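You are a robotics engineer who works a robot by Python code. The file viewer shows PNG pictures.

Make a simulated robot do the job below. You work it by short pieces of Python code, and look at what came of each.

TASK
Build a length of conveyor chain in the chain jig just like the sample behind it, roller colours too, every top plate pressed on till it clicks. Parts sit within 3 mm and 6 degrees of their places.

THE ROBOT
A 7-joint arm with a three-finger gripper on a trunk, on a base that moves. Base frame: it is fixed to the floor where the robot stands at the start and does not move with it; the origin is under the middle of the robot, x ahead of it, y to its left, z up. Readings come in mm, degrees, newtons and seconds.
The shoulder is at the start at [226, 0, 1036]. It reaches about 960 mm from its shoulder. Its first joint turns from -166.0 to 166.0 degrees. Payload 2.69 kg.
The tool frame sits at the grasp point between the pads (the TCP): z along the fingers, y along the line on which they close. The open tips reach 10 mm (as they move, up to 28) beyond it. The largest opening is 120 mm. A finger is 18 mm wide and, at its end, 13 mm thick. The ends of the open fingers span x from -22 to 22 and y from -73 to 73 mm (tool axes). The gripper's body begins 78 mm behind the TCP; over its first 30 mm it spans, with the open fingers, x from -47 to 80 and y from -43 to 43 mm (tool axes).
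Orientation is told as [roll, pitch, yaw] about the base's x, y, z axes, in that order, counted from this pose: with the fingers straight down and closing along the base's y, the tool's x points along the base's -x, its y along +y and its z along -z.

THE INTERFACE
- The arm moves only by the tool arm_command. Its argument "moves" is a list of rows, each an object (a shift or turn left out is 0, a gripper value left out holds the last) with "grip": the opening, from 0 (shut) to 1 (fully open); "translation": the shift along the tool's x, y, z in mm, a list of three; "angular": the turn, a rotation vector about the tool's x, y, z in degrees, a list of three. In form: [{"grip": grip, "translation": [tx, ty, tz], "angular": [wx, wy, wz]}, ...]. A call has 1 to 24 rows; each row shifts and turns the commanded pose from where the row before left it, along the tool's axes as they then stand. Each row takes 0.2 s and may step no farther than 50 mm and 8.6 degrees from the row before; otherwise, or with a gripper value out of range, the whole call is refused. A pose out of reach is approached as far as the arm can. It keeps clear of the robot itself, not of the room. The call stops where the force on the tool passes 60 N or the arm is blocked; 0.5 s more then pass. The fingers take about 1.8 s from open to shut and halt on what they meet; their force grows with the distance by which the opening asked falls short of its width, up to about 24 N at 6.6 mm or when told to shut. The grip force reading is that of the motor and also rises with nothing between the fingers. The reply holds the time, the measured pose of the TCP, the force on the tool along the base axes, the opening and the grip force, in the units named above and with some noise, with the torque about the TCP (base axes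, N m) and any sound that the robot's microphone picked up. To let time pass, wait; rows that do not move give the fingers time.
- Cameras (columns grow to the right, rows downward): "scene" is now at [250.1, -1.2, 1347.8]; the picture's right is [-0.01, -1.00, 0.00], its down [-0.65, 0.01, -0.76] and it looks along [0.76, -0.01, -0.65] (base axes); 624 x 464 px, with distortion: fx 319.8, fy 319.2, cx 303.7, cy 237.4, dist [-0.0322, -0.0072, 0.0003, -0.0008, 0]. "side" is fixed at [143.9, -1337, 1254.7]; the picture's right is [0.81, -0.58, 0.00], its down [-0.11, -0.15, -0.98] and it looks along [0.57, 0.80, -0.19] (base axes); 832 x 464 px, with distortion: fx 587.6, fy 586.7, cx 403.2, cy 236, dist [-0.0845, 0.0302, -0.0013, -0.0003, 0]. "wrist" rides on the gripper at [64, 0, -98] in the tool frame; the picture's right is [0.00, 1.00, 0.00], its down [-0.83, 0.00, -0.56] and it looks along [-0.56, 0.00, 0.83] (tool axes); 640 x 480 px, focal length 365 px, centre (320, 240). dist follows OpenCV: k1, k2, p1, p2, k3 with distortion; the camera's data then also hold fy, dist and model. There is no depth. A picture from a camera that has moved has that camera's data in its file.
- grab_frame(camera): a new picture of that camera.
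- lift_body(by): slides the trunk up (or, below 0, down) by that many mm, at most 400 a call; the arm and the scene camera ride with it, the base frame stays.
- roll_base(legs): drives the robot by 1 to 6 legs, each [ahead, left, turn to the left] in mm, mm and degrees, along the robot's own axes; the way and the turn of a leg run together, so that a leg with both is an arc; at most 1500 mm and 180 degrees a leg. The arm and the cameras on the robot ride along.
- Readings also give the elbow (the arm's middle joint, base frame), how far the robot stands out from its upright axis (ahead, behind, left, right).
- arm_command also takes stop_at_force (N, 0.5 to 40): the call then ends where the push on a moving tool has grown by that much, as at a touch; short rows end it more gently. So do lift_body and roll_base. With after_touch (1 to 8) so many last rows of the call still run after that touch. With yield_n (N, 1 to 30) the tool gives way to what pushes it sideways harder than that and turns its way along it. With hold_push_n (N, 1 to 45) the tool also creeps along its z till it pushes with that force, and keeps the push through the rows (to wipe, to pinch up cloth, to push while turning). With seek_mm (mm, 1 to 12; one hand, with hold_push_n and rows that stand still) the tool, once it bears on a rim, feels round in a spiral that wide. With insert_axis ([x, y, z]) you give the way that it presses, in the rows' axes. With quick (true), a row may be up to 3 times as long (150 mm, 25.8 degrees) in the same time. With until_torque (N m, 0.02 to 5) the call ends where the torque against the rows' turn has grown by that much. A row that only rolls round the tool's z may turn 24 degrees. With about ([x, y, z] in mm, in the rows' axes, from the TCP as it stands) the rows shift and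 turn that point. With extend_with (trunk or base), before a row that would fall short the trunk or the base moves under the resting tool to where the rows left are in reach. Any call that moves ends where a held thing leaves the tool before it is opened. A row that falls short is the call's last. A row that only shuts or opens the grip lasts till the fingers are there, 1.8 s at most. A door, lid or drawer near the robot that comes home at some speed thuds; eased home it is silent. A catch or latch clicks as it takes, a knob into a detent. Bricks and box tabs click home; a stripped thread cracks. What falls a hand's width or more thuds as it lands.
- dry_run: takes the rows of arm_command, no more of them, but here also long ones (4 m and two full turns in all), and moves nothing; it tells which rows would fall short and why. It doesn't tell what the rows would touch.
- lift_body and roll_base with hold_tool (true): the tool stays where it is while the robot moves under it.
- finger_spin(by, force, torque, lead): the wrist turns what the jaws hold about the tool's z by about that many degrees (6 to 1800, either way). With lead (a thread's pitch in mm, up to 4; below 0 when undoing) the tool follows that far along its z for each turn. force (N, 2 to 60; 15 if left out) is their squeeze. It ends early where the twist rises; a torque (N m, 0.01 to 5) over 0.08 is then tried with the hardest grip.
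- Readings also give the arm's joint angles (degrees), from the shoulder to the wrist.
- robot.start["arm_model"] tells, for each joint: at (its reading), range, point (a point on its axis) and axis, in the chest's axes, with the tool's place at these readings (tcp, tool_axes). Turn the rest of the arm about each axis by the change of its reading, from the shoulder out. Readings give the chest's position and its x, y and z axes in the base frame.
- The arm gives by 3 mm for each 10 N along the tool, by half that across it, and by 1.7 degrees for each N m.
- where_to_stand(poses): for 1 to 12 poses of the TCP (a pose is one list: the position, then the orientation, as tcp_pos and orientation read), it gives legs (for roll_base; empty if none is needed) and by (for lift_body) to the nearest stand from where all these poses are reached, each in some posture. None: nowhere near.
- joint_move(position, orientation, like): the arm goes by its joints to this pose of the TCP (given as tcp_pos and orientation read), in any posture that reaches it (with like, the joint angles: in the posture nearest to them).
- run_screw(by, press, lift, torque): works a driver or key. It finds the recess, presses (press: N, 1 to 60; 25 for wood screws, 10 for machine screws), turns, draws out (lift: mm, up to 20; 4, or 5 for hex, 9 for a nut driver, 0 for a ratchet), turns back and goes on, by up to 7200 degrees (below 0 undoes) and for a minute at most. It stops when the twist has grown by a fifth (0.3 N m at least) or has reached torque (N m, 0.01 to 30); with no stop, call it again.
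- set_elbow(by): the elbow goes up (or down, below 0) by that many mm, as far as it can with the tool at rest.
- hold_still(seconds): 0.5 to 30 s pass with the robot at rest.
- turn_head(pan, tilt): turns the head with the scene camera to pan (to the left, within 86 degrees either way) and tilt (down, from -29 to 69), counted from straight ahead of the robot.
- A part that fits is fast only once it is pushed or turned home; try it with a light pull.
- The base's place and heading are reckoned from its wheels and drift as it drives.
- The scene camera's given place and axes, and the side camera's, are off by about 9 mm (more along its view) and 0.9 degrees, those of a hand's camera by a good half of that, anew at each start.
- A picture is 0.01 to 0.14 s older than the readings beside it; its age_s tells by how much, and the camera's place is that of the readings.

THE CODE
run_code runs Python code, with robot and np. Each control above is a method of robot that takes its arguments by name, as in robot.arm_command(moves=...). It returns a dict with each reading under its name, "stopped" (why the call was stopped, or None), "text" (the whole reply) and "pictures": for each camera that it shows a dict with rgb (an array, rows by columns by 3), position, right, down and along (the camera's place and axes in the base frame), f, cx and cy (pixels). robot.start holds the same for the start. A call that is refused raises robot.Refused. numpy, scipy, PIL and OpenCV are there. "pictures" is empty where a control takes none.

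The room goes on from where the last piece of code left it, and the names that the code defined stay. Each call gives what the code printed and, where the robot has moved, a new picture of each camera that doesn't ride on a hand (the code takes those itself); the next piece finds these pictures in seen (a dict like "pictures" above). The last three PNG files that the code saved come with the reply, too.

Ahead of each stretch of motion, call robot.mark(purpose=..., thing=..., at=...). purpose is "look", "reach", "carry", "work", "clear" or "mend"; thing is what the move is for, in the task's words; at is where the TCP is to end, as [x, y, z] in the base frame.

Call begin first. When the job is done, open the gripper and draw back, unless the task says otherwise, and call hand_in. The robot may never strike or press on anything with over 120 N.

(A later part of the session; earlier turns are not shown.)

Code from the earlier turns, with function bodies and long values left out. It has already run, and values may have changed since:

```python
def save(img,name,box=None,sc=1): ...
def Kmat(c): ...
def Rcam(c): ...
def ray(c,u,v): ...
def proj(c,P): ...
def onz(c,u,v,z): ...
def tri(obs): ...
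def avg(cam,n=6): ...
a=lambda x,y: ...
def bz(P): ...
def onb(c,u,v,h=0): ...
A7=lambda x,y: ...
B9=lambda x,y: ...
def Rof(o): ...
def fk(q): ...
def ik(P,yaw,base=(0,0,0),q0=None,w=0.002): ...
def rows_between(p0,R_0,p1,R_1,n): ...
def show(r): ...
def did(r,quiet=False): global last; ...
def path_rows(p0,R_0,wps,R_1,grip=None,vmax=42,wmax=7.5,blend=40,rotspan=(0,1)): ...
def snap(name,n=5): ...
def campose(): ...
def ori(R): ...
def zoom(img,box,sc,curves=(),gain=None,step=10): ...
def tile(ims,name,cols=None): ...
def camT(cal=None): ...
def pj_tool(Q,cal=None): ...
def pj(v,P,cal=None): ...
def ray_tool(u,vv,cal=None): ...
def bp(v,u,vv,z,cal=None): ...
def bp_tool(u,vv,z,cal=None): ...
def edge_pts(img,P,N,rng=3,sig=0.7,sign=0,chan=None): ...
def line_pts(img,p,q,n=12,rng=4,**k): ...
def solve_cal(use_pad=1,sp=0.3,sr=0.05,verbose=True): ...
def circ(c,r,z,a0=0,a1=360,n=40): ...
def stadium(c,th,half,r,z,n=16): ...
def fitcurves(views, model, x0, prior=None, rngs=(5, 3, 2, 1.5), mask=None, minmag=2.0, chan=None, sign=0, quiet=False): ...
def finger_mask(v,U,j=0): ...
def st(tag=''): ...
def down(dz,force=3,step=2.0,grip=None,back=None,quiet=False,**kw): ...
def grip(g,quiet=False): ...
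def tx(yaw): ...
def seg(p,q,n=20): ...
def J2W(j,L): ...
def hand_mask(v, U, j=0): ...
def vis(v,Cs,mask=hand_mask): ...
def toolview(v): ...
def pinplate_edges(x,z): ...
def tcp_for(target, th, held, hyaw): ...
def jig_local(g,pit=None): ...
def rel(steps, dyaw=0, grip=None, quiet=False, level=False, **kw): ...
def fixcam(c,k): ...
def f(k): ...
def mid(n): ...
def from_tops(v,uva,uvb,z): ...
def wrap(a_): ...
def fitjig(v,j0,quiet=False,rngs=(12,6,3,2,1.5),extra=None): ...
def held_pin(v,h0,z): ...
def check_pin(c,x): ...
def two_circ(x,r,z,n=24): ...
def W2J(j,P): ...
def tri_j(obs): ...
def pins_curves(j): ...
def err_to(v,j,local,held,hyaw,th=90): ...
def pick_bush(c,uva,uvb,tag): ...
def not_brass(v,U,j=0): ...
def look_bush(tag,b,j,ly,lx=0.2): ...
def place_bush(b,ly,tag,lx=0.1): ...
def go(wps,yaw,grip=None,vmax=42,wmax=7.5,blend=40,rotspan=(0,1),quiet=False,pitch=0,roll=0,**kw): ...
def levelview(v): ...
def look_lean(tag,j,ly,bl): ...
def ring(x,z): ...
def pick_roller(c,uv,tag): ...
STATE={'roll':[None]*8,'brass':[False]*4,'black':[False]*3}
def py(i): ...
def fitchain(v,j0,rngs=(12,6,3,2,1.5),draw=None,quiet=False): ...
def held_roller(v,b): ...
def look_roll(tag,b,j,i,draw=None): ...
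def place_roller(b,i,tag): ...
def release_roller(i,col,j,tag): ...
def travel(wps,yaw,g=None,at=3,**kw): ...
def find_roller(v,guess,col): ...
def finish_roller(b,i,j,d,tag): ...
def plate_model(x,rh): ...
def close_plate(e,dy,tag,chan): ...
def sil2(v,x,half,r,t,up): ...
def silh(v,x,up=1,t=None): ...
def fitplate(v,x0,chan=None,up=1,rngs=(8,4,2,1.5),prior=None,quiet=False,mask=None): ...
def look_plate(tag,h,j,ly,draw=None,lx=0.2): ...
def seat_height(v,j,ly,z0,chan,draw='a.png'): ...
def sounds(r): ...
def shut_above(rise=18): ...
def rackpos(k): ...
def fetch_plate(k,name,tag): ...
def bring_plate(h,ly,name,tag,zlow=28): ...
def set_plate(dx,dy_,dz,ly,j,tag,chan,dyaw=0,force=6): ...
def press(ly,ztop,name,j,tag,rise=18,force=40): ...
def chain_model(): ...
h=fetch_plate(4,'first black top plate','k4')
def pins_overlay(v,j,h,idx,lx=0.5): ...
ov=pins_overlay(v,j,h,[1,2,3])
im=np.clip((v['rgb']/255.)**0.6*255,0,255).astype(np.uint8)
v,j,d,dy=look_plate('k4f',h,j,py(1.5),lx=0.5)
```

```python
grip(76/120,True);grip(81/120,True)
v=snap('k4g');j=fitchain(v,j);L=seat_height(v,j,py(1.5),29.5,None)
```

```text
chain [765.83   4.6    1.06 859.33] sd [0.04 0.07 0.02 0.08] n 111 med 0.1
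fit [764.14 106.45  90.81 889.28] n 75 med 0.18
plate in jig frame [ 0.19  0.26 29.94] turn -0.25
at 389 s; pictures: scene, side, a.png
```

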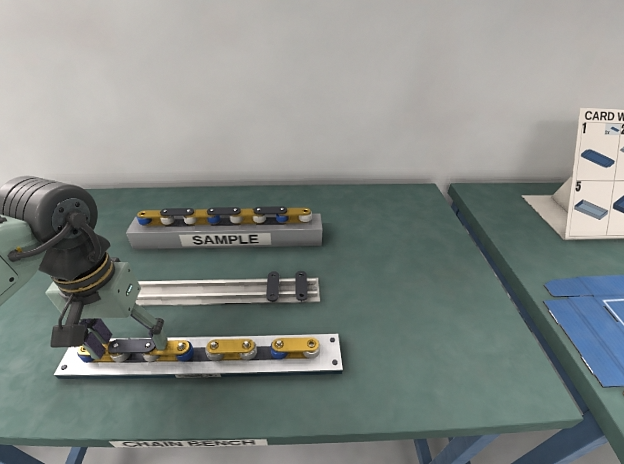

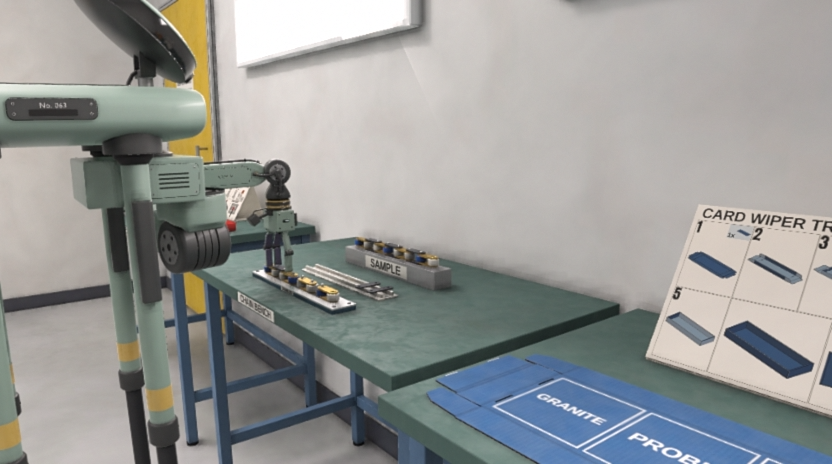

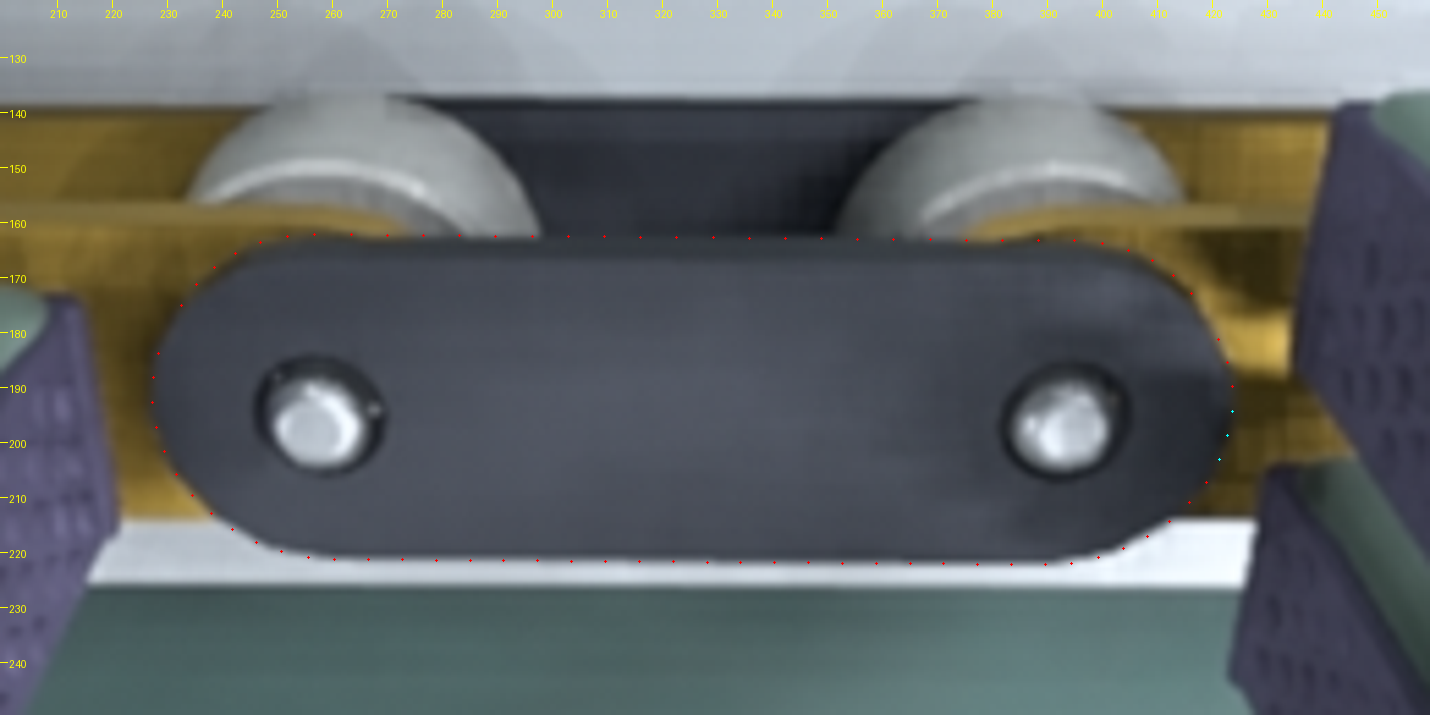

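```python
STATE['black'][0]=True;ZKT=29.9
r,j=press(py(1.5),29.9,'first black top plate',j,'k4h',rise=20)
ZKT=28.6
```

```text
chain [767.41   3.64   1.2  858.83] sd [0.04 0.08 0.02 0.1 ] n 178 med 0.27
[ -0.88   1.38 -15.66]
stopped in row 22: the force on the tool changed by as much as was asked; the commanded pose now lies on the row's line, as far along as the tool got [1.3, 0.1, 6.4] ['heard: snap']
 pose [767.62 107.28 919.19] [ 0.01 -0.08  1.49]
at 396 s; pictures: scene, side, a.png
```

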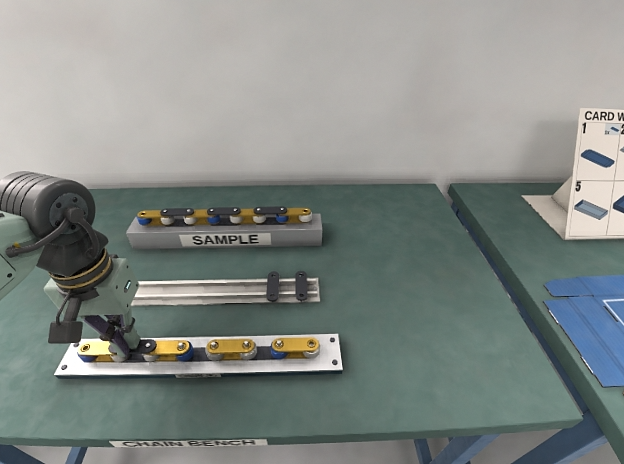

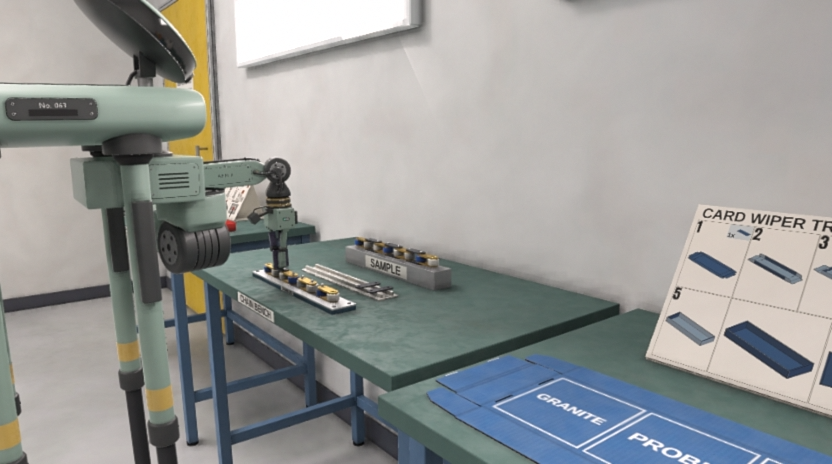

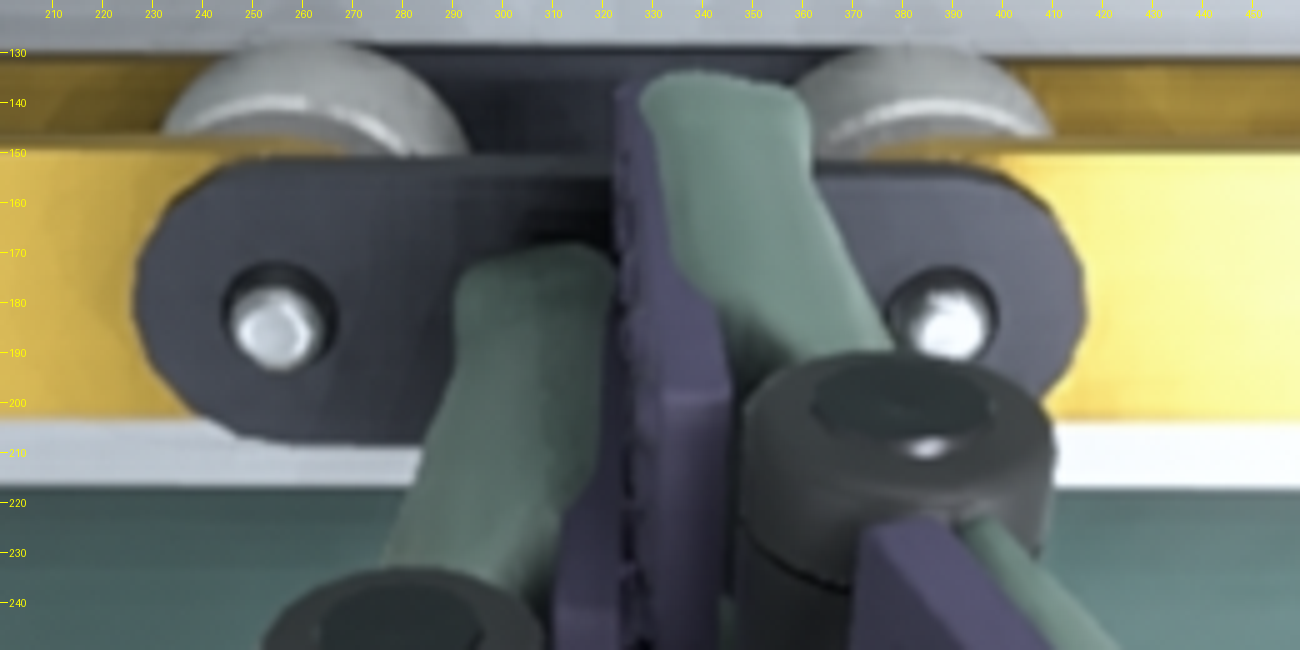

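```python
h=fetch_plate(5,'second black top plate','k5');print(h)
```

```text
fit [ 906.62 -103.18    1.13  863.86] n 79 med 0.13
fit [ 907.44 -103.15    1.2   863.71] n 77 med 0.18
in tool [ 0.72 -0.15 28.68] 0.23269808811018322 85.7
opening 73.5 22.7 [0.6, -0.2, 0.2]
fit [ 0.47  0.36 89.78 21.75] n 59 med 0.14
[ 0.47  0.36 89.78 21.75]
at 403 s; pictures: scene, side, b.png, c.png
```

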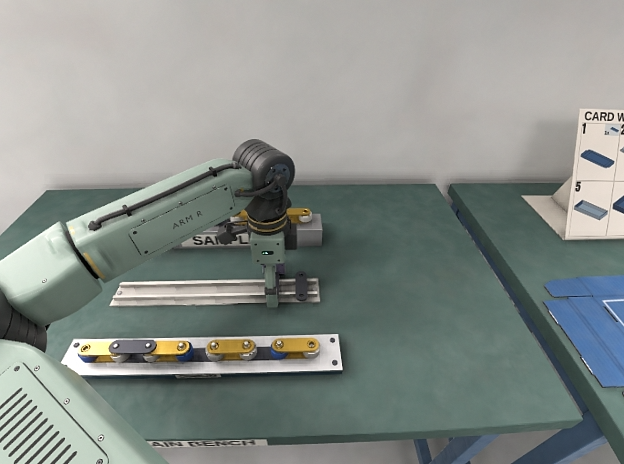

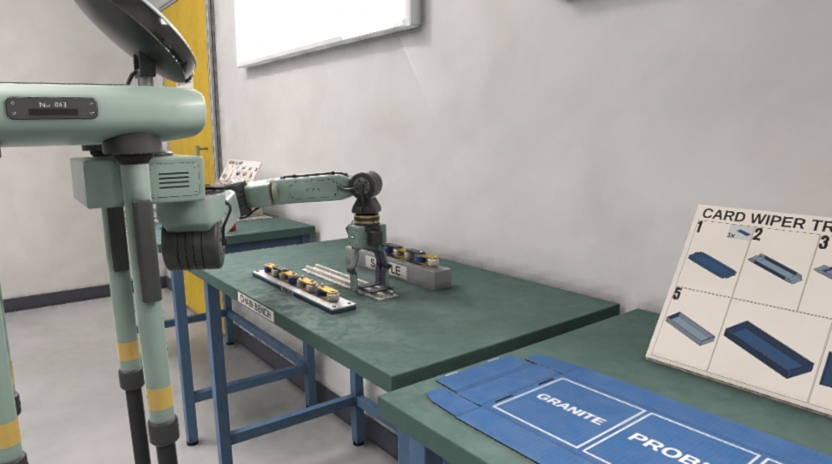

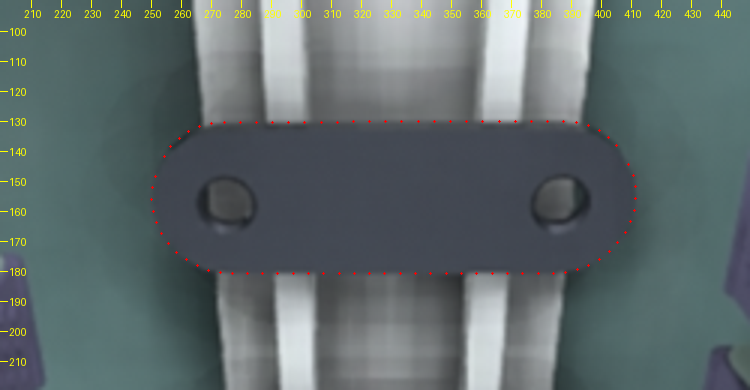

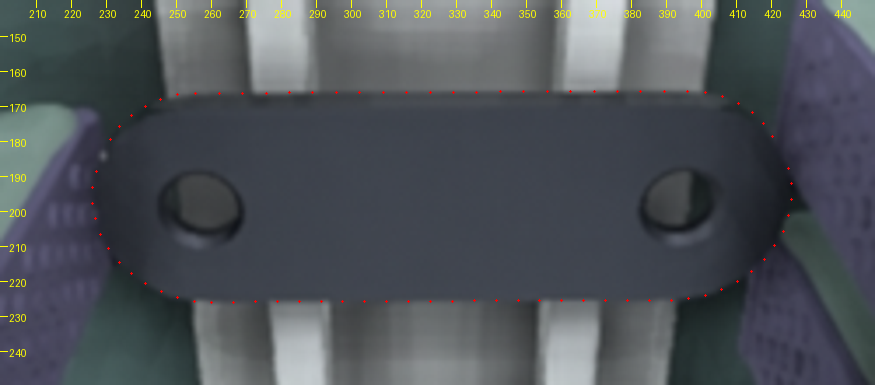

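```python
j,d,dy=bring_plate(h,py(3.5),'second black top plate','k5c',zlow=34.5);print(j,d,dy)
v=snap('k5d');ov=pins_overlay(v,j,h,[2,3,4,5])
im=np.clip((v['rgb']/255.)**0.6*255,0,255).astype(np.uint8)
tile([zoom(im,(100,160,160,220),8,ov),zoom(im,(230,165,290,225),8,ov),zoom(im,(365,165,425,225),8,ov)],'b.png')
```

```text
opening 73.5
chain [765.79   3.89   1.2  860.23] sd [0.04 0.1  0.02 0.11] n 128 med 0.16
  target-held [  1.6   -1.41 -51.97] dyaw -0.58 tilt [-0.23 -0.13]
chain [764.19   4.06   1.08 859.39] sd [0.05 0.12 0.02 0.16] n 102 med 0.17
  target-held [ -0.68   0.5  -34.89] dyaw -0.0 tilt [-0.16  0.07]
[764.19   4.06   1.08 859.39] [ -0.68   0.5  -34.89] -0.003416764123542748
at 409 s; pictures: scene, side, a.png, b.png
```

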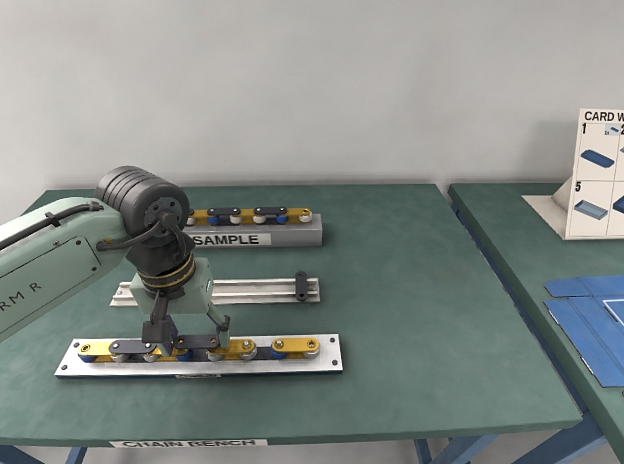

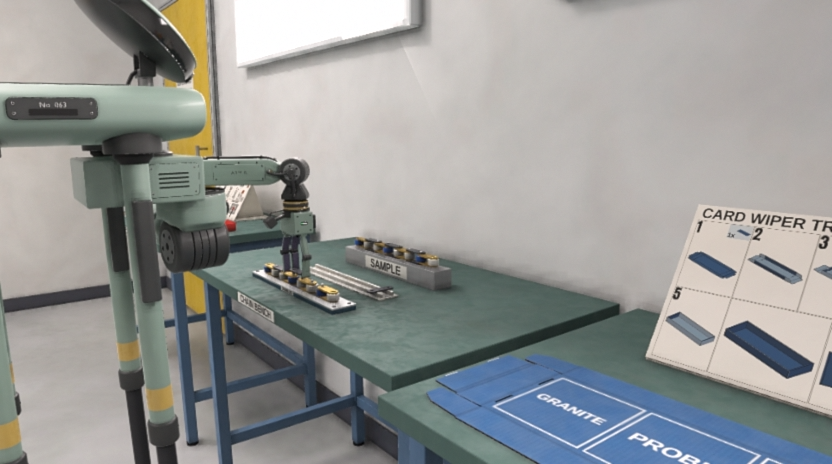

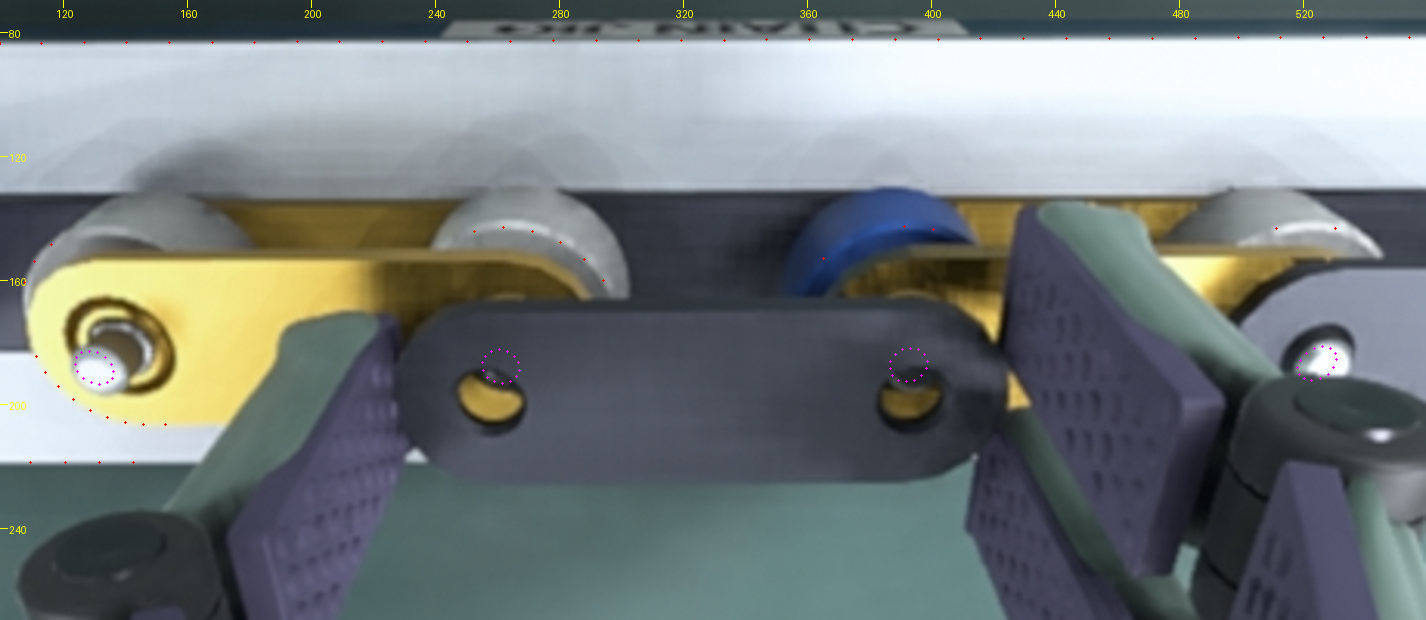

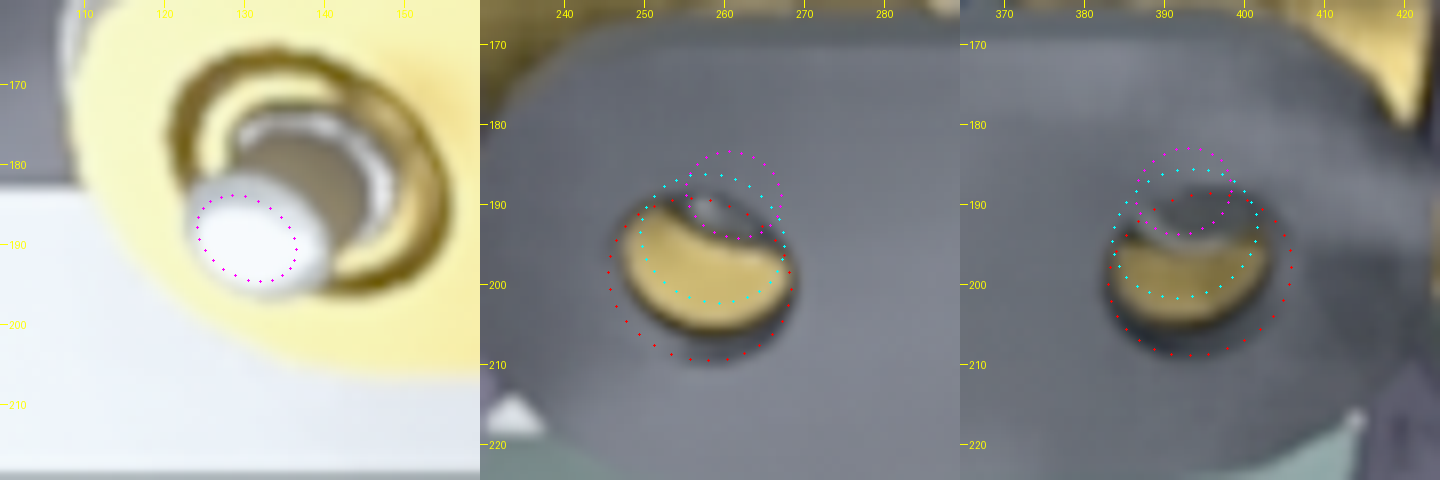

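```python
v=set_plate(-0.3,0.45,9.5,py(3.5),j,'k5e',None)
v,j,d,dy=look_plate('k5f',h,j,py(3.5),lx=0.5);print(d,dy)
```

```text
True [0.1, -0.1, -0.2] []
 pose [767.     3.98 913.97] [-0.17 -0.06  0.95]
chain [765.74   3.38   1.2  859.38] sd [0.07 0.19 0.02 0.24] n 91 med 0.23
  target-held [ -0.32  -0.87 -28.64] dyaw 0.02 tilt [-0.17 -0.06]
[ -0.32  -0.87 -28.64] 0.023701099168604856
at 411 s; pictures: scene, side, b.png
```

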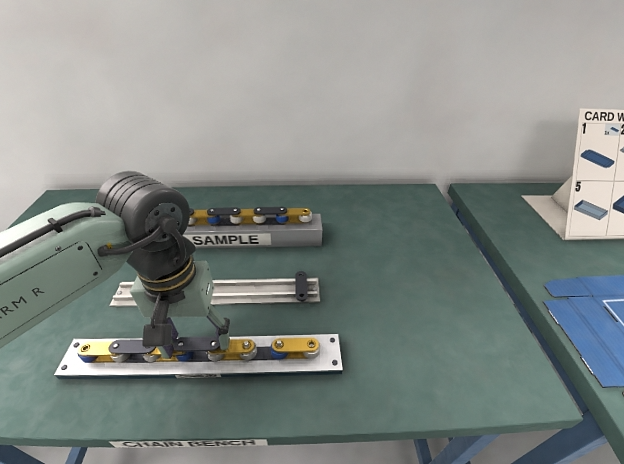

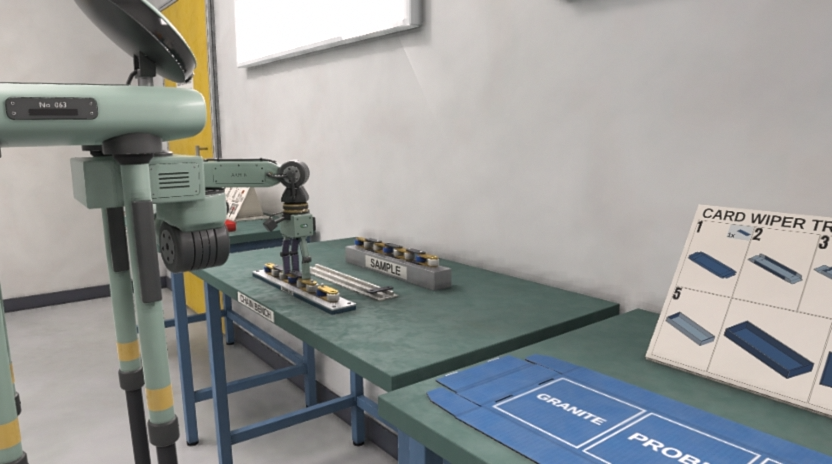

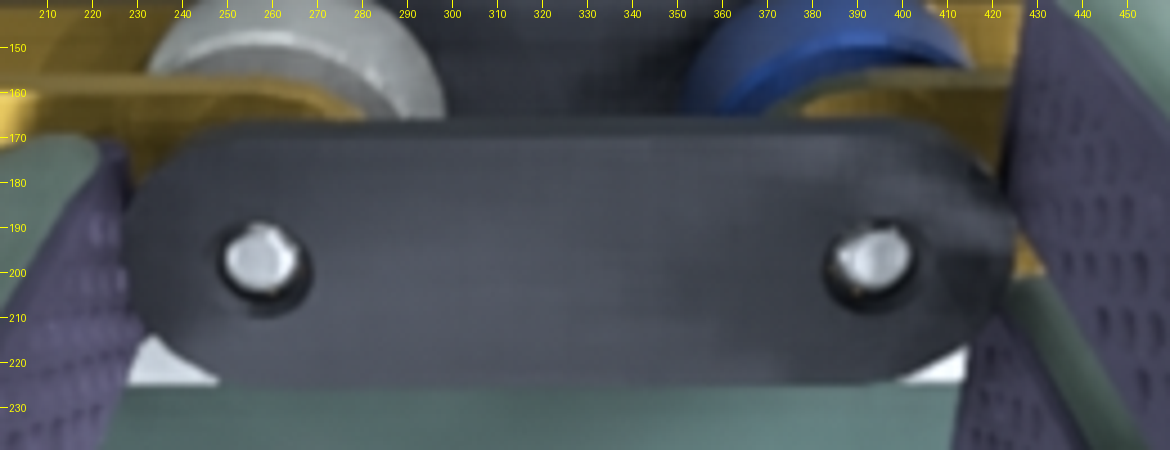

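```python
grip(76/120,True);grip(81/120,True)
v=snap('k5g');j=fitchain(v,j);L=seat_height(v,j,py(3.5),29.5,None)
```

```text
chain [765.67   3.59   1.18 859.6 ] sd [0.05 0.13 0.02 0.13] n 106 med 0.13
fit [766.48   4.09  91.01 889.3 ] n 75 med 0.13
plate in jig frame [ 0.82  0.49 29.7 ] turn -0.17
at 412 s; pictures: scene, side, a.png
```

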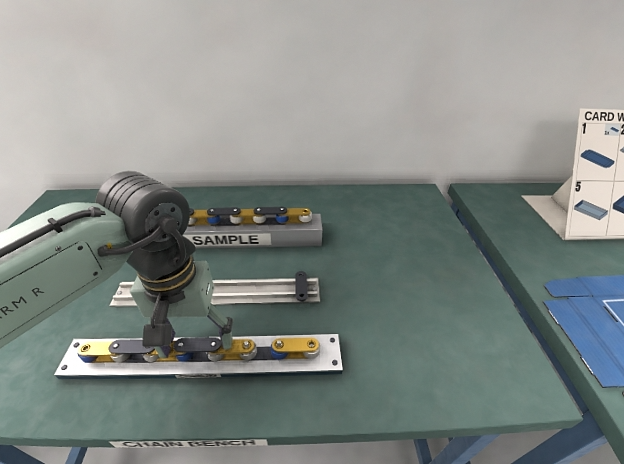

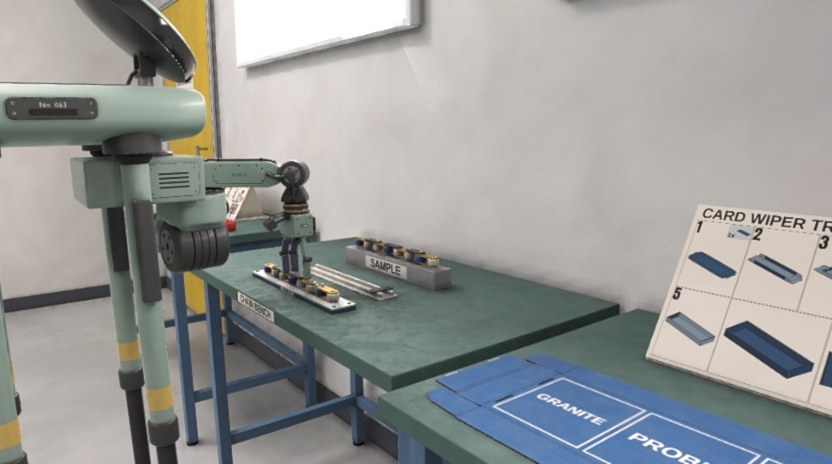

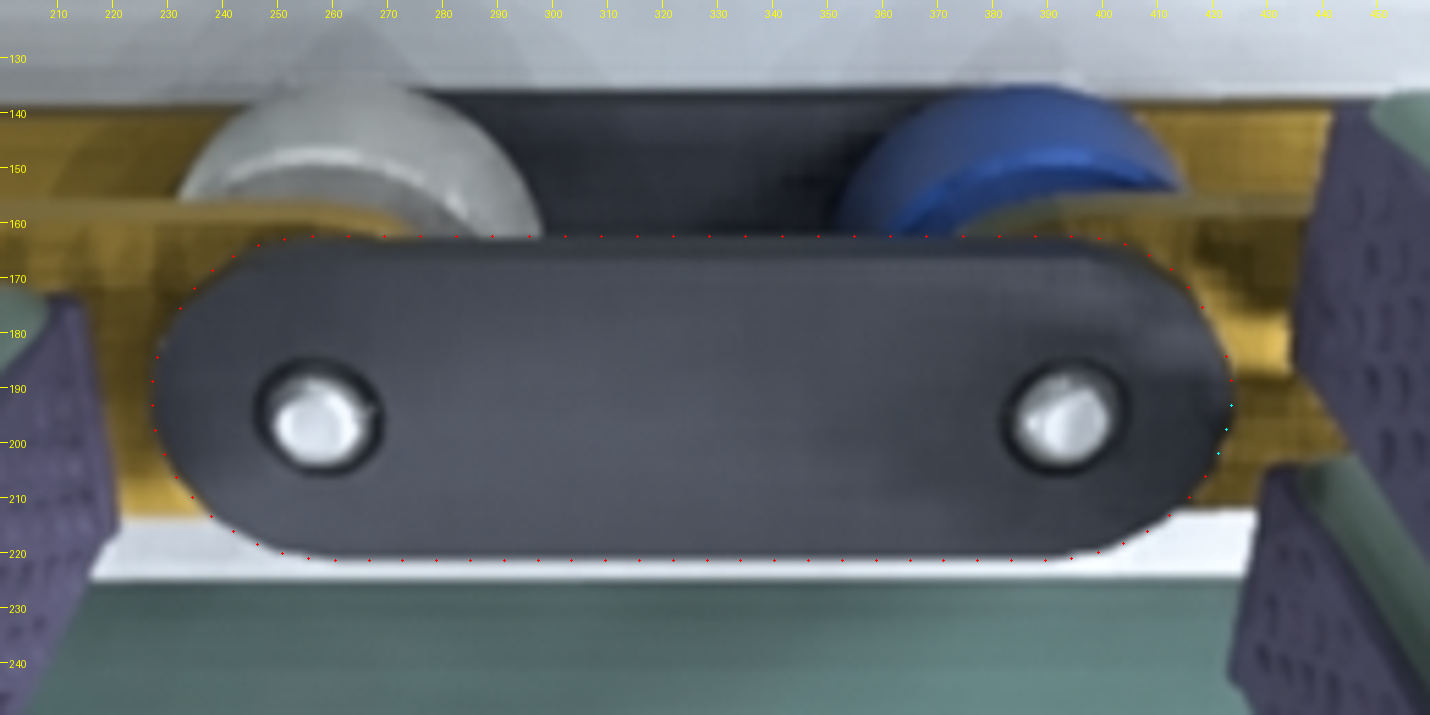

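```python
STATE['black'][1]=True;ZKT=29.2
r,j=press(py(3.5),29.8,'second black top plate',j,'k5h',rise=20)
ZKT=28.6
```

```text
chain [765.38   4.84   1.19 859.79] sd [0.04 0.11 0.01 0.12] n 190 med 0.17
[ -0.58  -0.39 -14.69]
stopped in row 23: the force on the tool changed by as much as was asked; the commanded pose now lies on the row's line, as far along as the tool got [0.3, 0.6, 2.9] ['heard: snap']
 pose [767.49   4.46 920.16] [ 0.02 -0.06  0.91]
at 419 s; pictures: scene, side, a.png
```

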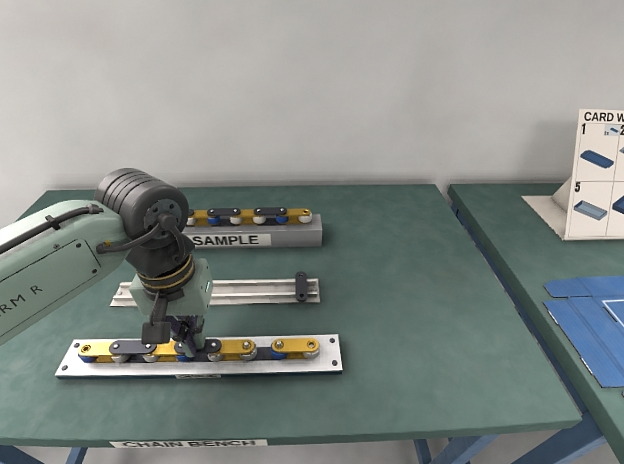

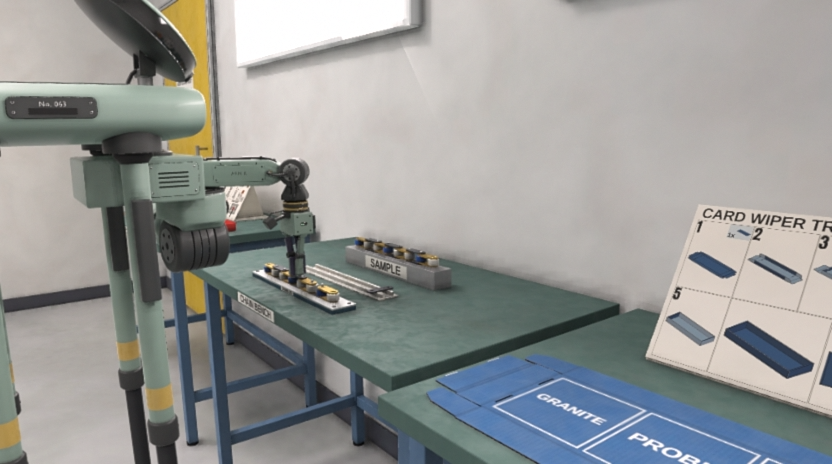

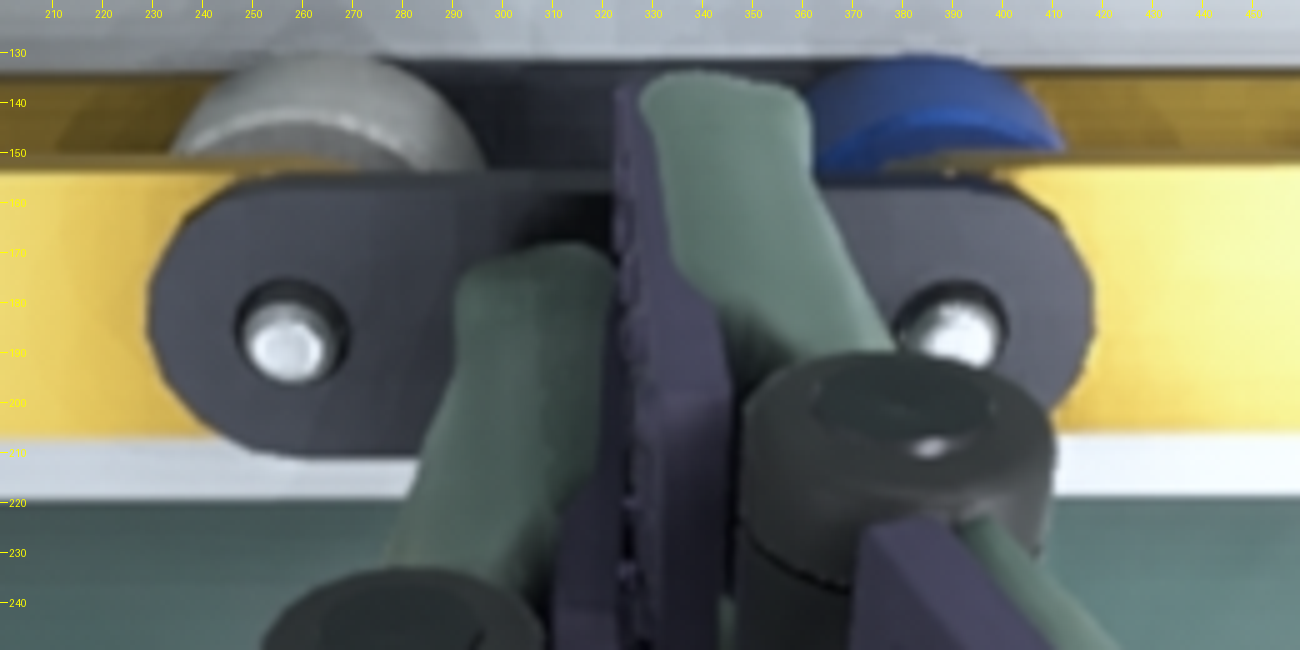

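```python
h=fetch_plate(6,'third black top plate','k6');print(h)
```

```text
fit [ 908.   -159.33    1.12  864.26] n 82 med 0.12
fit [ 907.81 -158.91    1.12  863.84] n 79 med 0.14
in tool [ 1.92 -1.19 25.81] 0.3375201369244678 85.5
opening 73.3 23.5 [0.2, -0.2, -0.8]
fit [-1.32  0.39 89.71 21.84] n 56 med 0.11
[-1.32  0.39 89.71 21.84]
at 426 s; pictures: scene, side, b.png, c.png
```

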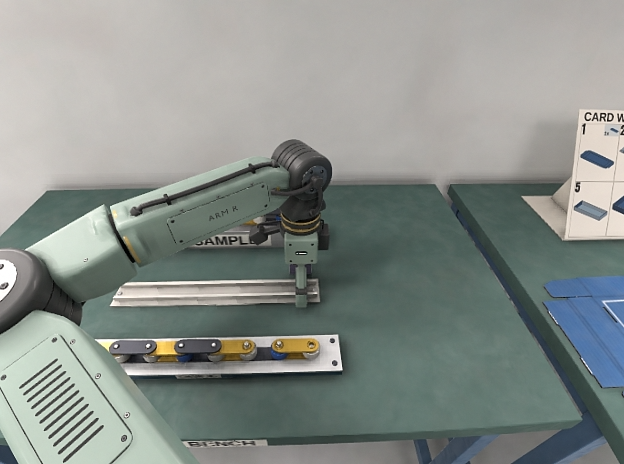

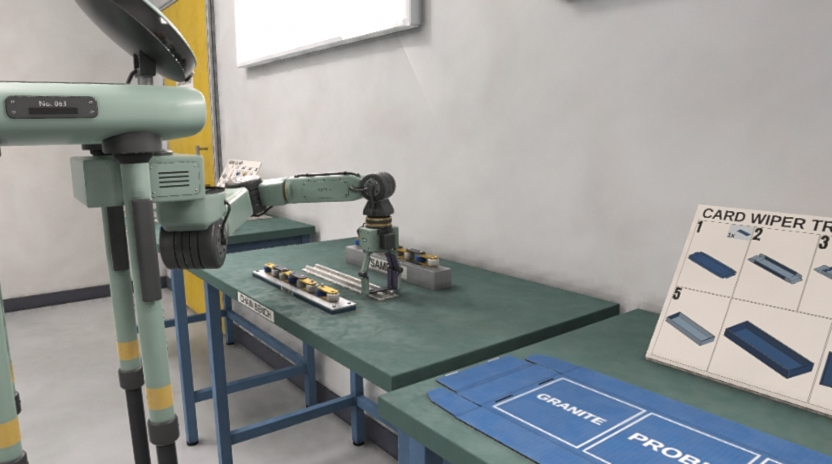

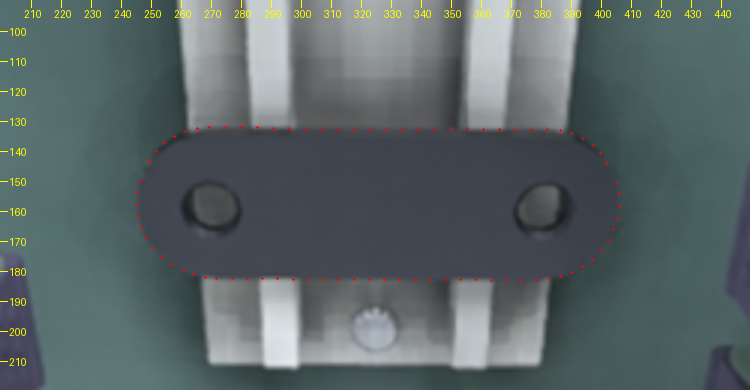

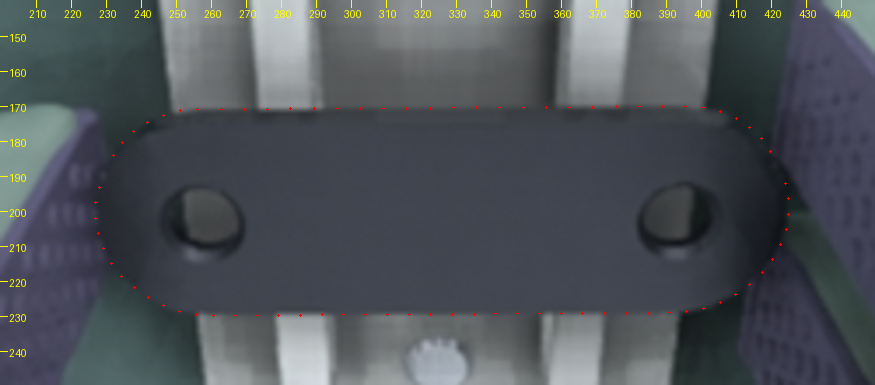

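```python
j,d,dy=bring_plate(h,py(5.5),'third black top plate','k6c',zlow=34.5);print(j,d,dy)
v=snap('k6d');ov=pins_overlay(v,j,h,[4,5,6])
im=np.clip((v['rgb']/255.)**0.6*255,0,255).astype(np.uint8)
tile([zoom(im,(230,170,290,230),8,ov),zoom(im,(365,170,425,230),8,ov),zoom(im,(490,160,550,220),8,ov)],'b.png')
```

```text
opening 73.3
chain [765.83   4.01   1.08 859.37] sd [0.05 0.09 0.02 0.13] n 109 med 0.14
  target-held [ -0.52  -1.54 -50.53] dyaw -0.44 tilt [-0.14 -0.04]
chain [764.68   6.08   1.1  862.69] sd [0.06 0.1  0.02 0.15] n 86 med 0.14
  target-held [ -1.14   1.22 -31.96] dyaw 0.11 tilt [0.32 0.01]
[764.68   6.08   1.1  862.69] [ -1.14   1.22 -31.96] 0.11215317441002526
at 432 s; pictures: scene, side, a.png, b.png
```

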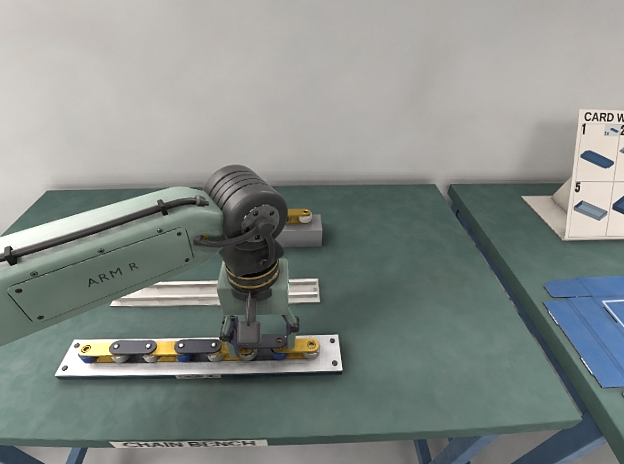

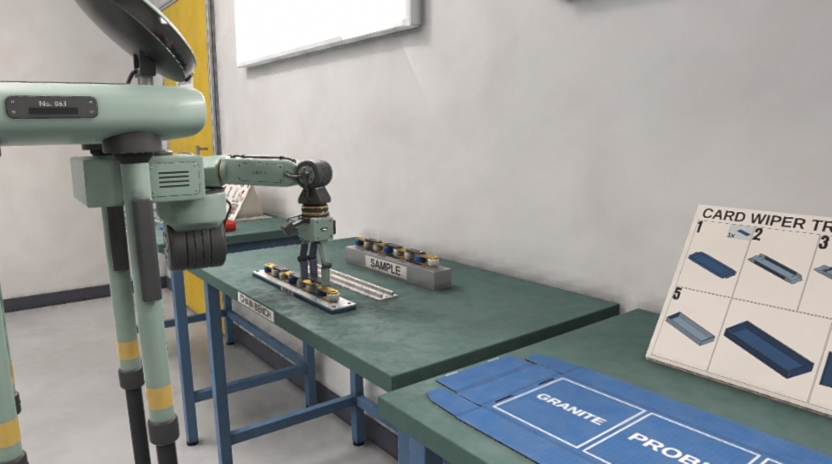

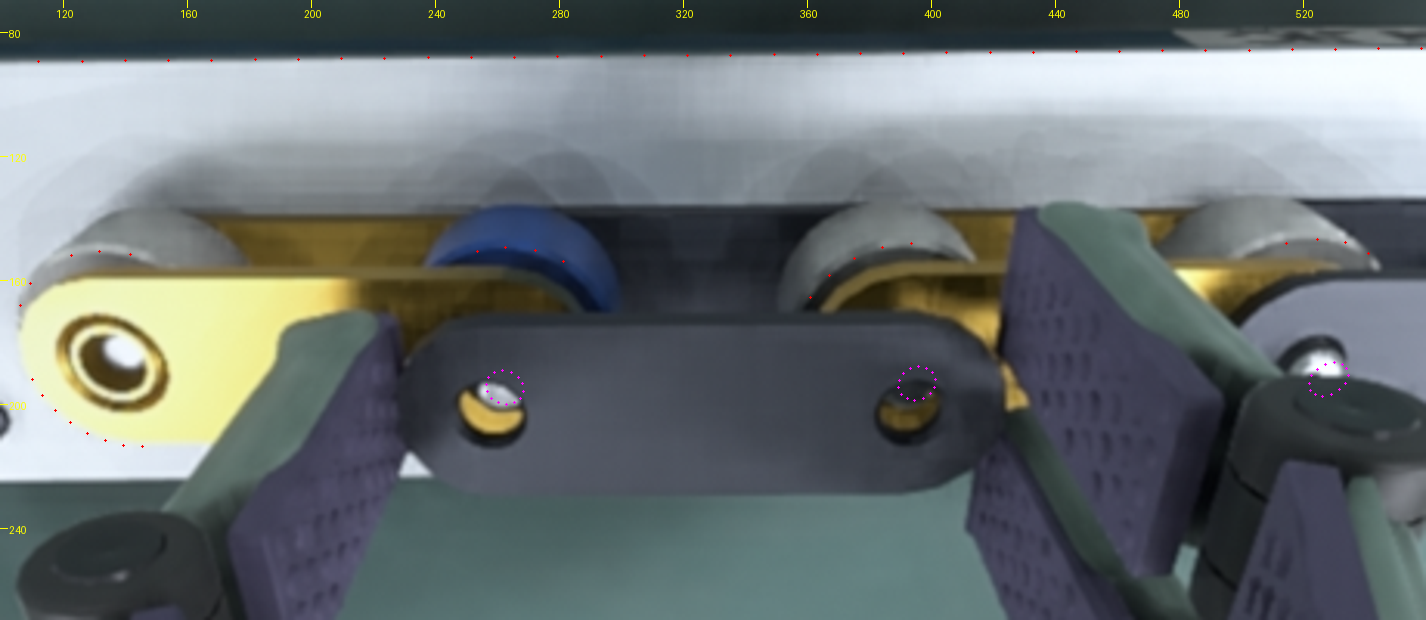

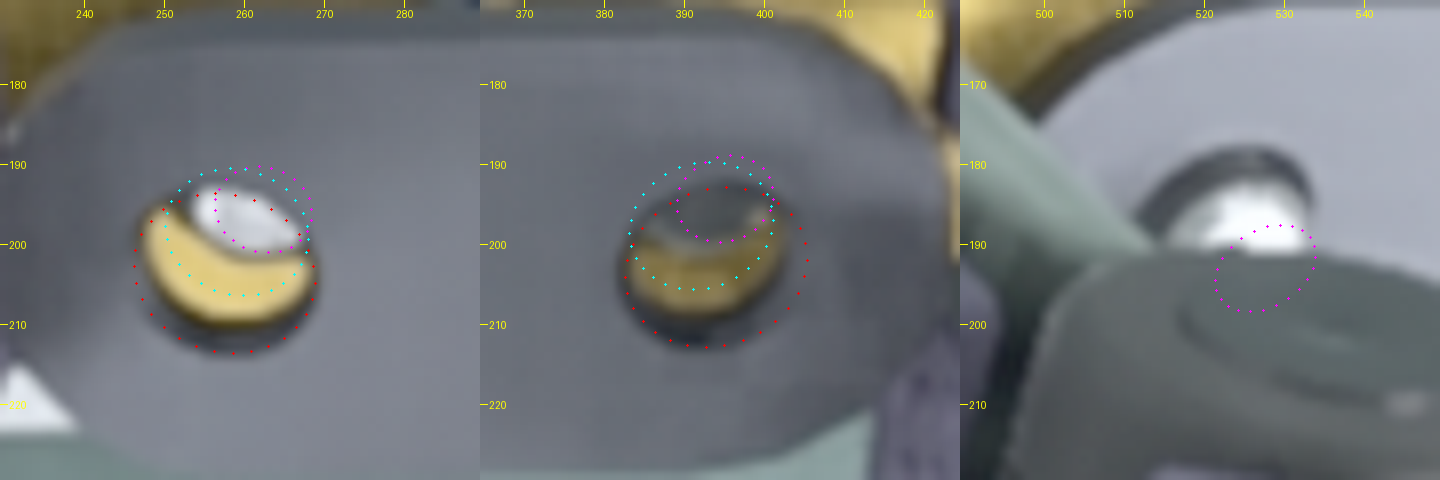

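```python
for k in range(3):
    v,j1,d1,dy1=look_plate('k6d%d'%k,h,np.array([765.6,4.4,1.13,860.0]),py(5.5),lx=0.5,draw=('a.png',(0,40,640,300),2.25))
    print(v['pt'],j1,d1)
ov=pins_overlay(v,j1,h,[4,5,6])
im=np.clip((v['rgb']/255.)**0.6*255,0,255).astype(np.uint8)
tile([zoom(im,(230,170,290,230),8,ov),zoom(im,(365,170,425,230),8,ov),zoom(im,(490,160,550,220),8,ov)],'b.png')
```

```text
chain [764.69   6.06   1.1  862.67] sd [0.06 0.11 0.02 0.15] n 86 med 0.12
  target-held [ -0.84   1.21 -31.98] dyaw 0.11 tilt [0.32 0.01]
[766.67 -97.27 920.69] [764.69   6.06   1.1  862.67] [ -0.84   1.21 -31.98]
chain [764.67   6.08   1.11 862.7 ] sd [0.06 0.1  0.02 0.14] n 86 med 0.13
  target-held [ -0.85   1.23 -31.95] dyaw 0.12 tilt [0.32 0.01]
[766.67 -97.27 920.69] [764.67   6.08   1.11 862.7 ] [ -0.85   1.23 -31.95]
chain [764.68   6.08   1.1  862.7 ] sd [0.06 0.1  0.02 0.14] n 86 med 0.13
  target-held [ -0.85   1.23 -31.96] dyaw 0.11 tilt [0.32 0.01]
[766.67 -97.27 920.69] [764.68   6.08   1.1  862.7 ] [ -0.85   1.23 -31.96]
at 432 s; pictures: a.png, b.png
```

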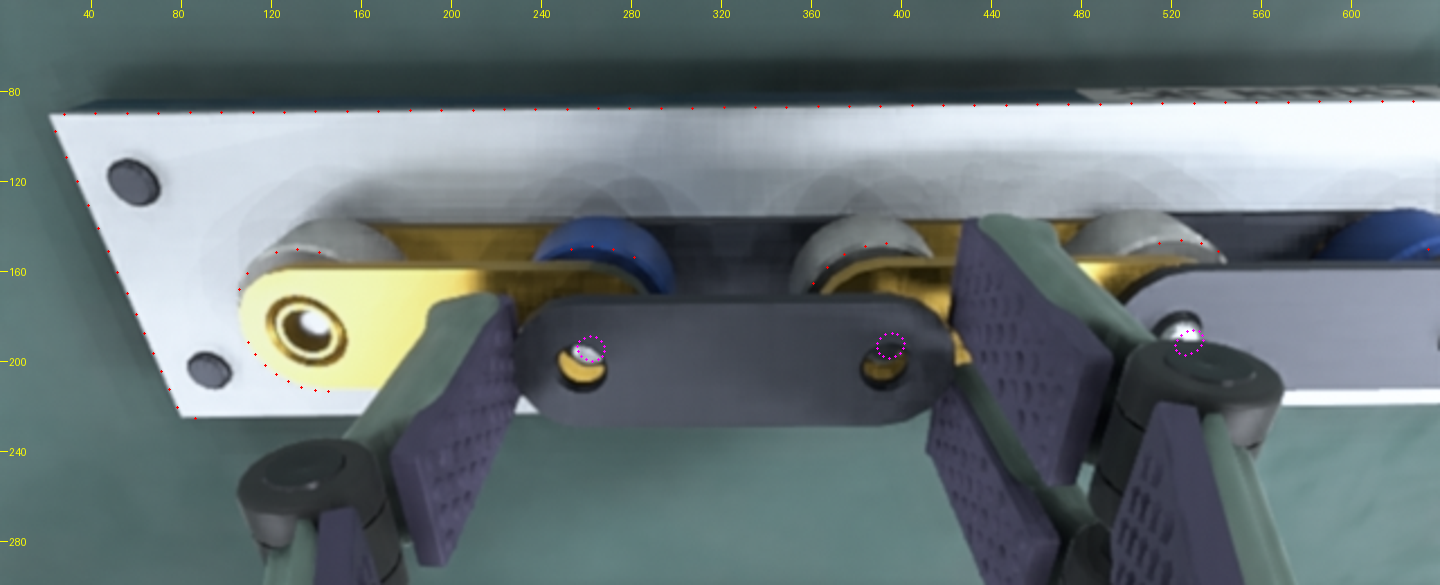

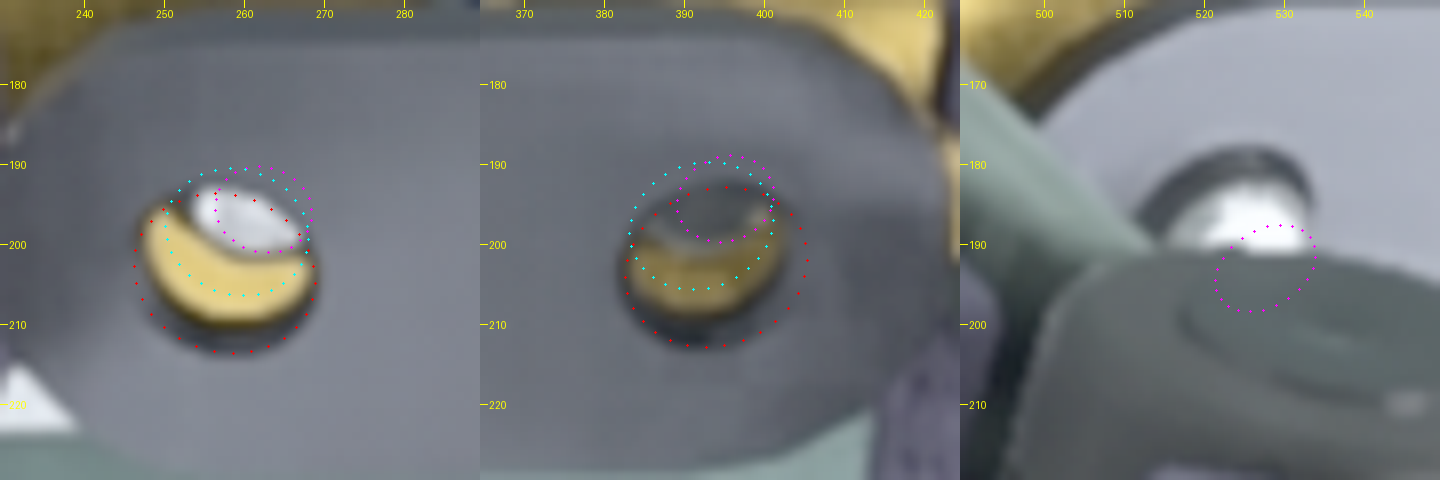

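```python
v0=snap('k6x');v0['held']=[np.r_[stadium(h,h[2],25.4,12,h[3]),stadium(h,h[2],25.4,12,h[3]+4.2)]]
yaw0=ori(v0['Rt'])[2]
for roll in(0.32,0,-0.2):
    v=dict(v0);v['Rt']=Rof([roll,0,yaw0]);j2=fitchain(v,j1)
    d2,_=err_to(v,j2,[0.5,py(5.5),31],[h[0],h[1],h[3]+4.2],h[2])
    print(pj(v,J2W(j2,[[0.5,py(i),31] for i in(4,5,6)])).round(1).tolist())
```

```text
chain [764.69   6.06   1.1  862.69] sd [0.06 0.11 0.02 0.15] n 86 med 0.13
  target-held [-0.84  1.21 -0.96] dyaw 0.11 tilt [0.32 0.  ]
[[527.6, 193.1], [395.1, 194.5], [262.4, 195.8]]
chain [764.48   5.65   1.17 863.21] sd [0.06 0.13 0.02 0.18] n 84 med 0.16
  target-held [-0.94  0.95 -0.44] dyaw 0.18 tilt [0. 0.]
[[528.3, 193.8], [394.8, 195.0], [261.6, 196.1]]
chain [764.34   5.42   1.21 863.59] sd [0.07 0.14 0.02 0.19] n 84 med 0.16
  target-held [-1.01  0.81 -0.05] dyaw 0.22 tilt [-0.2  0. ]
[[528.9, 194.3], [394.7, 195.3], [261.1, 196.3]]
at 432 s; pictures: none, as the robot has not moved
```

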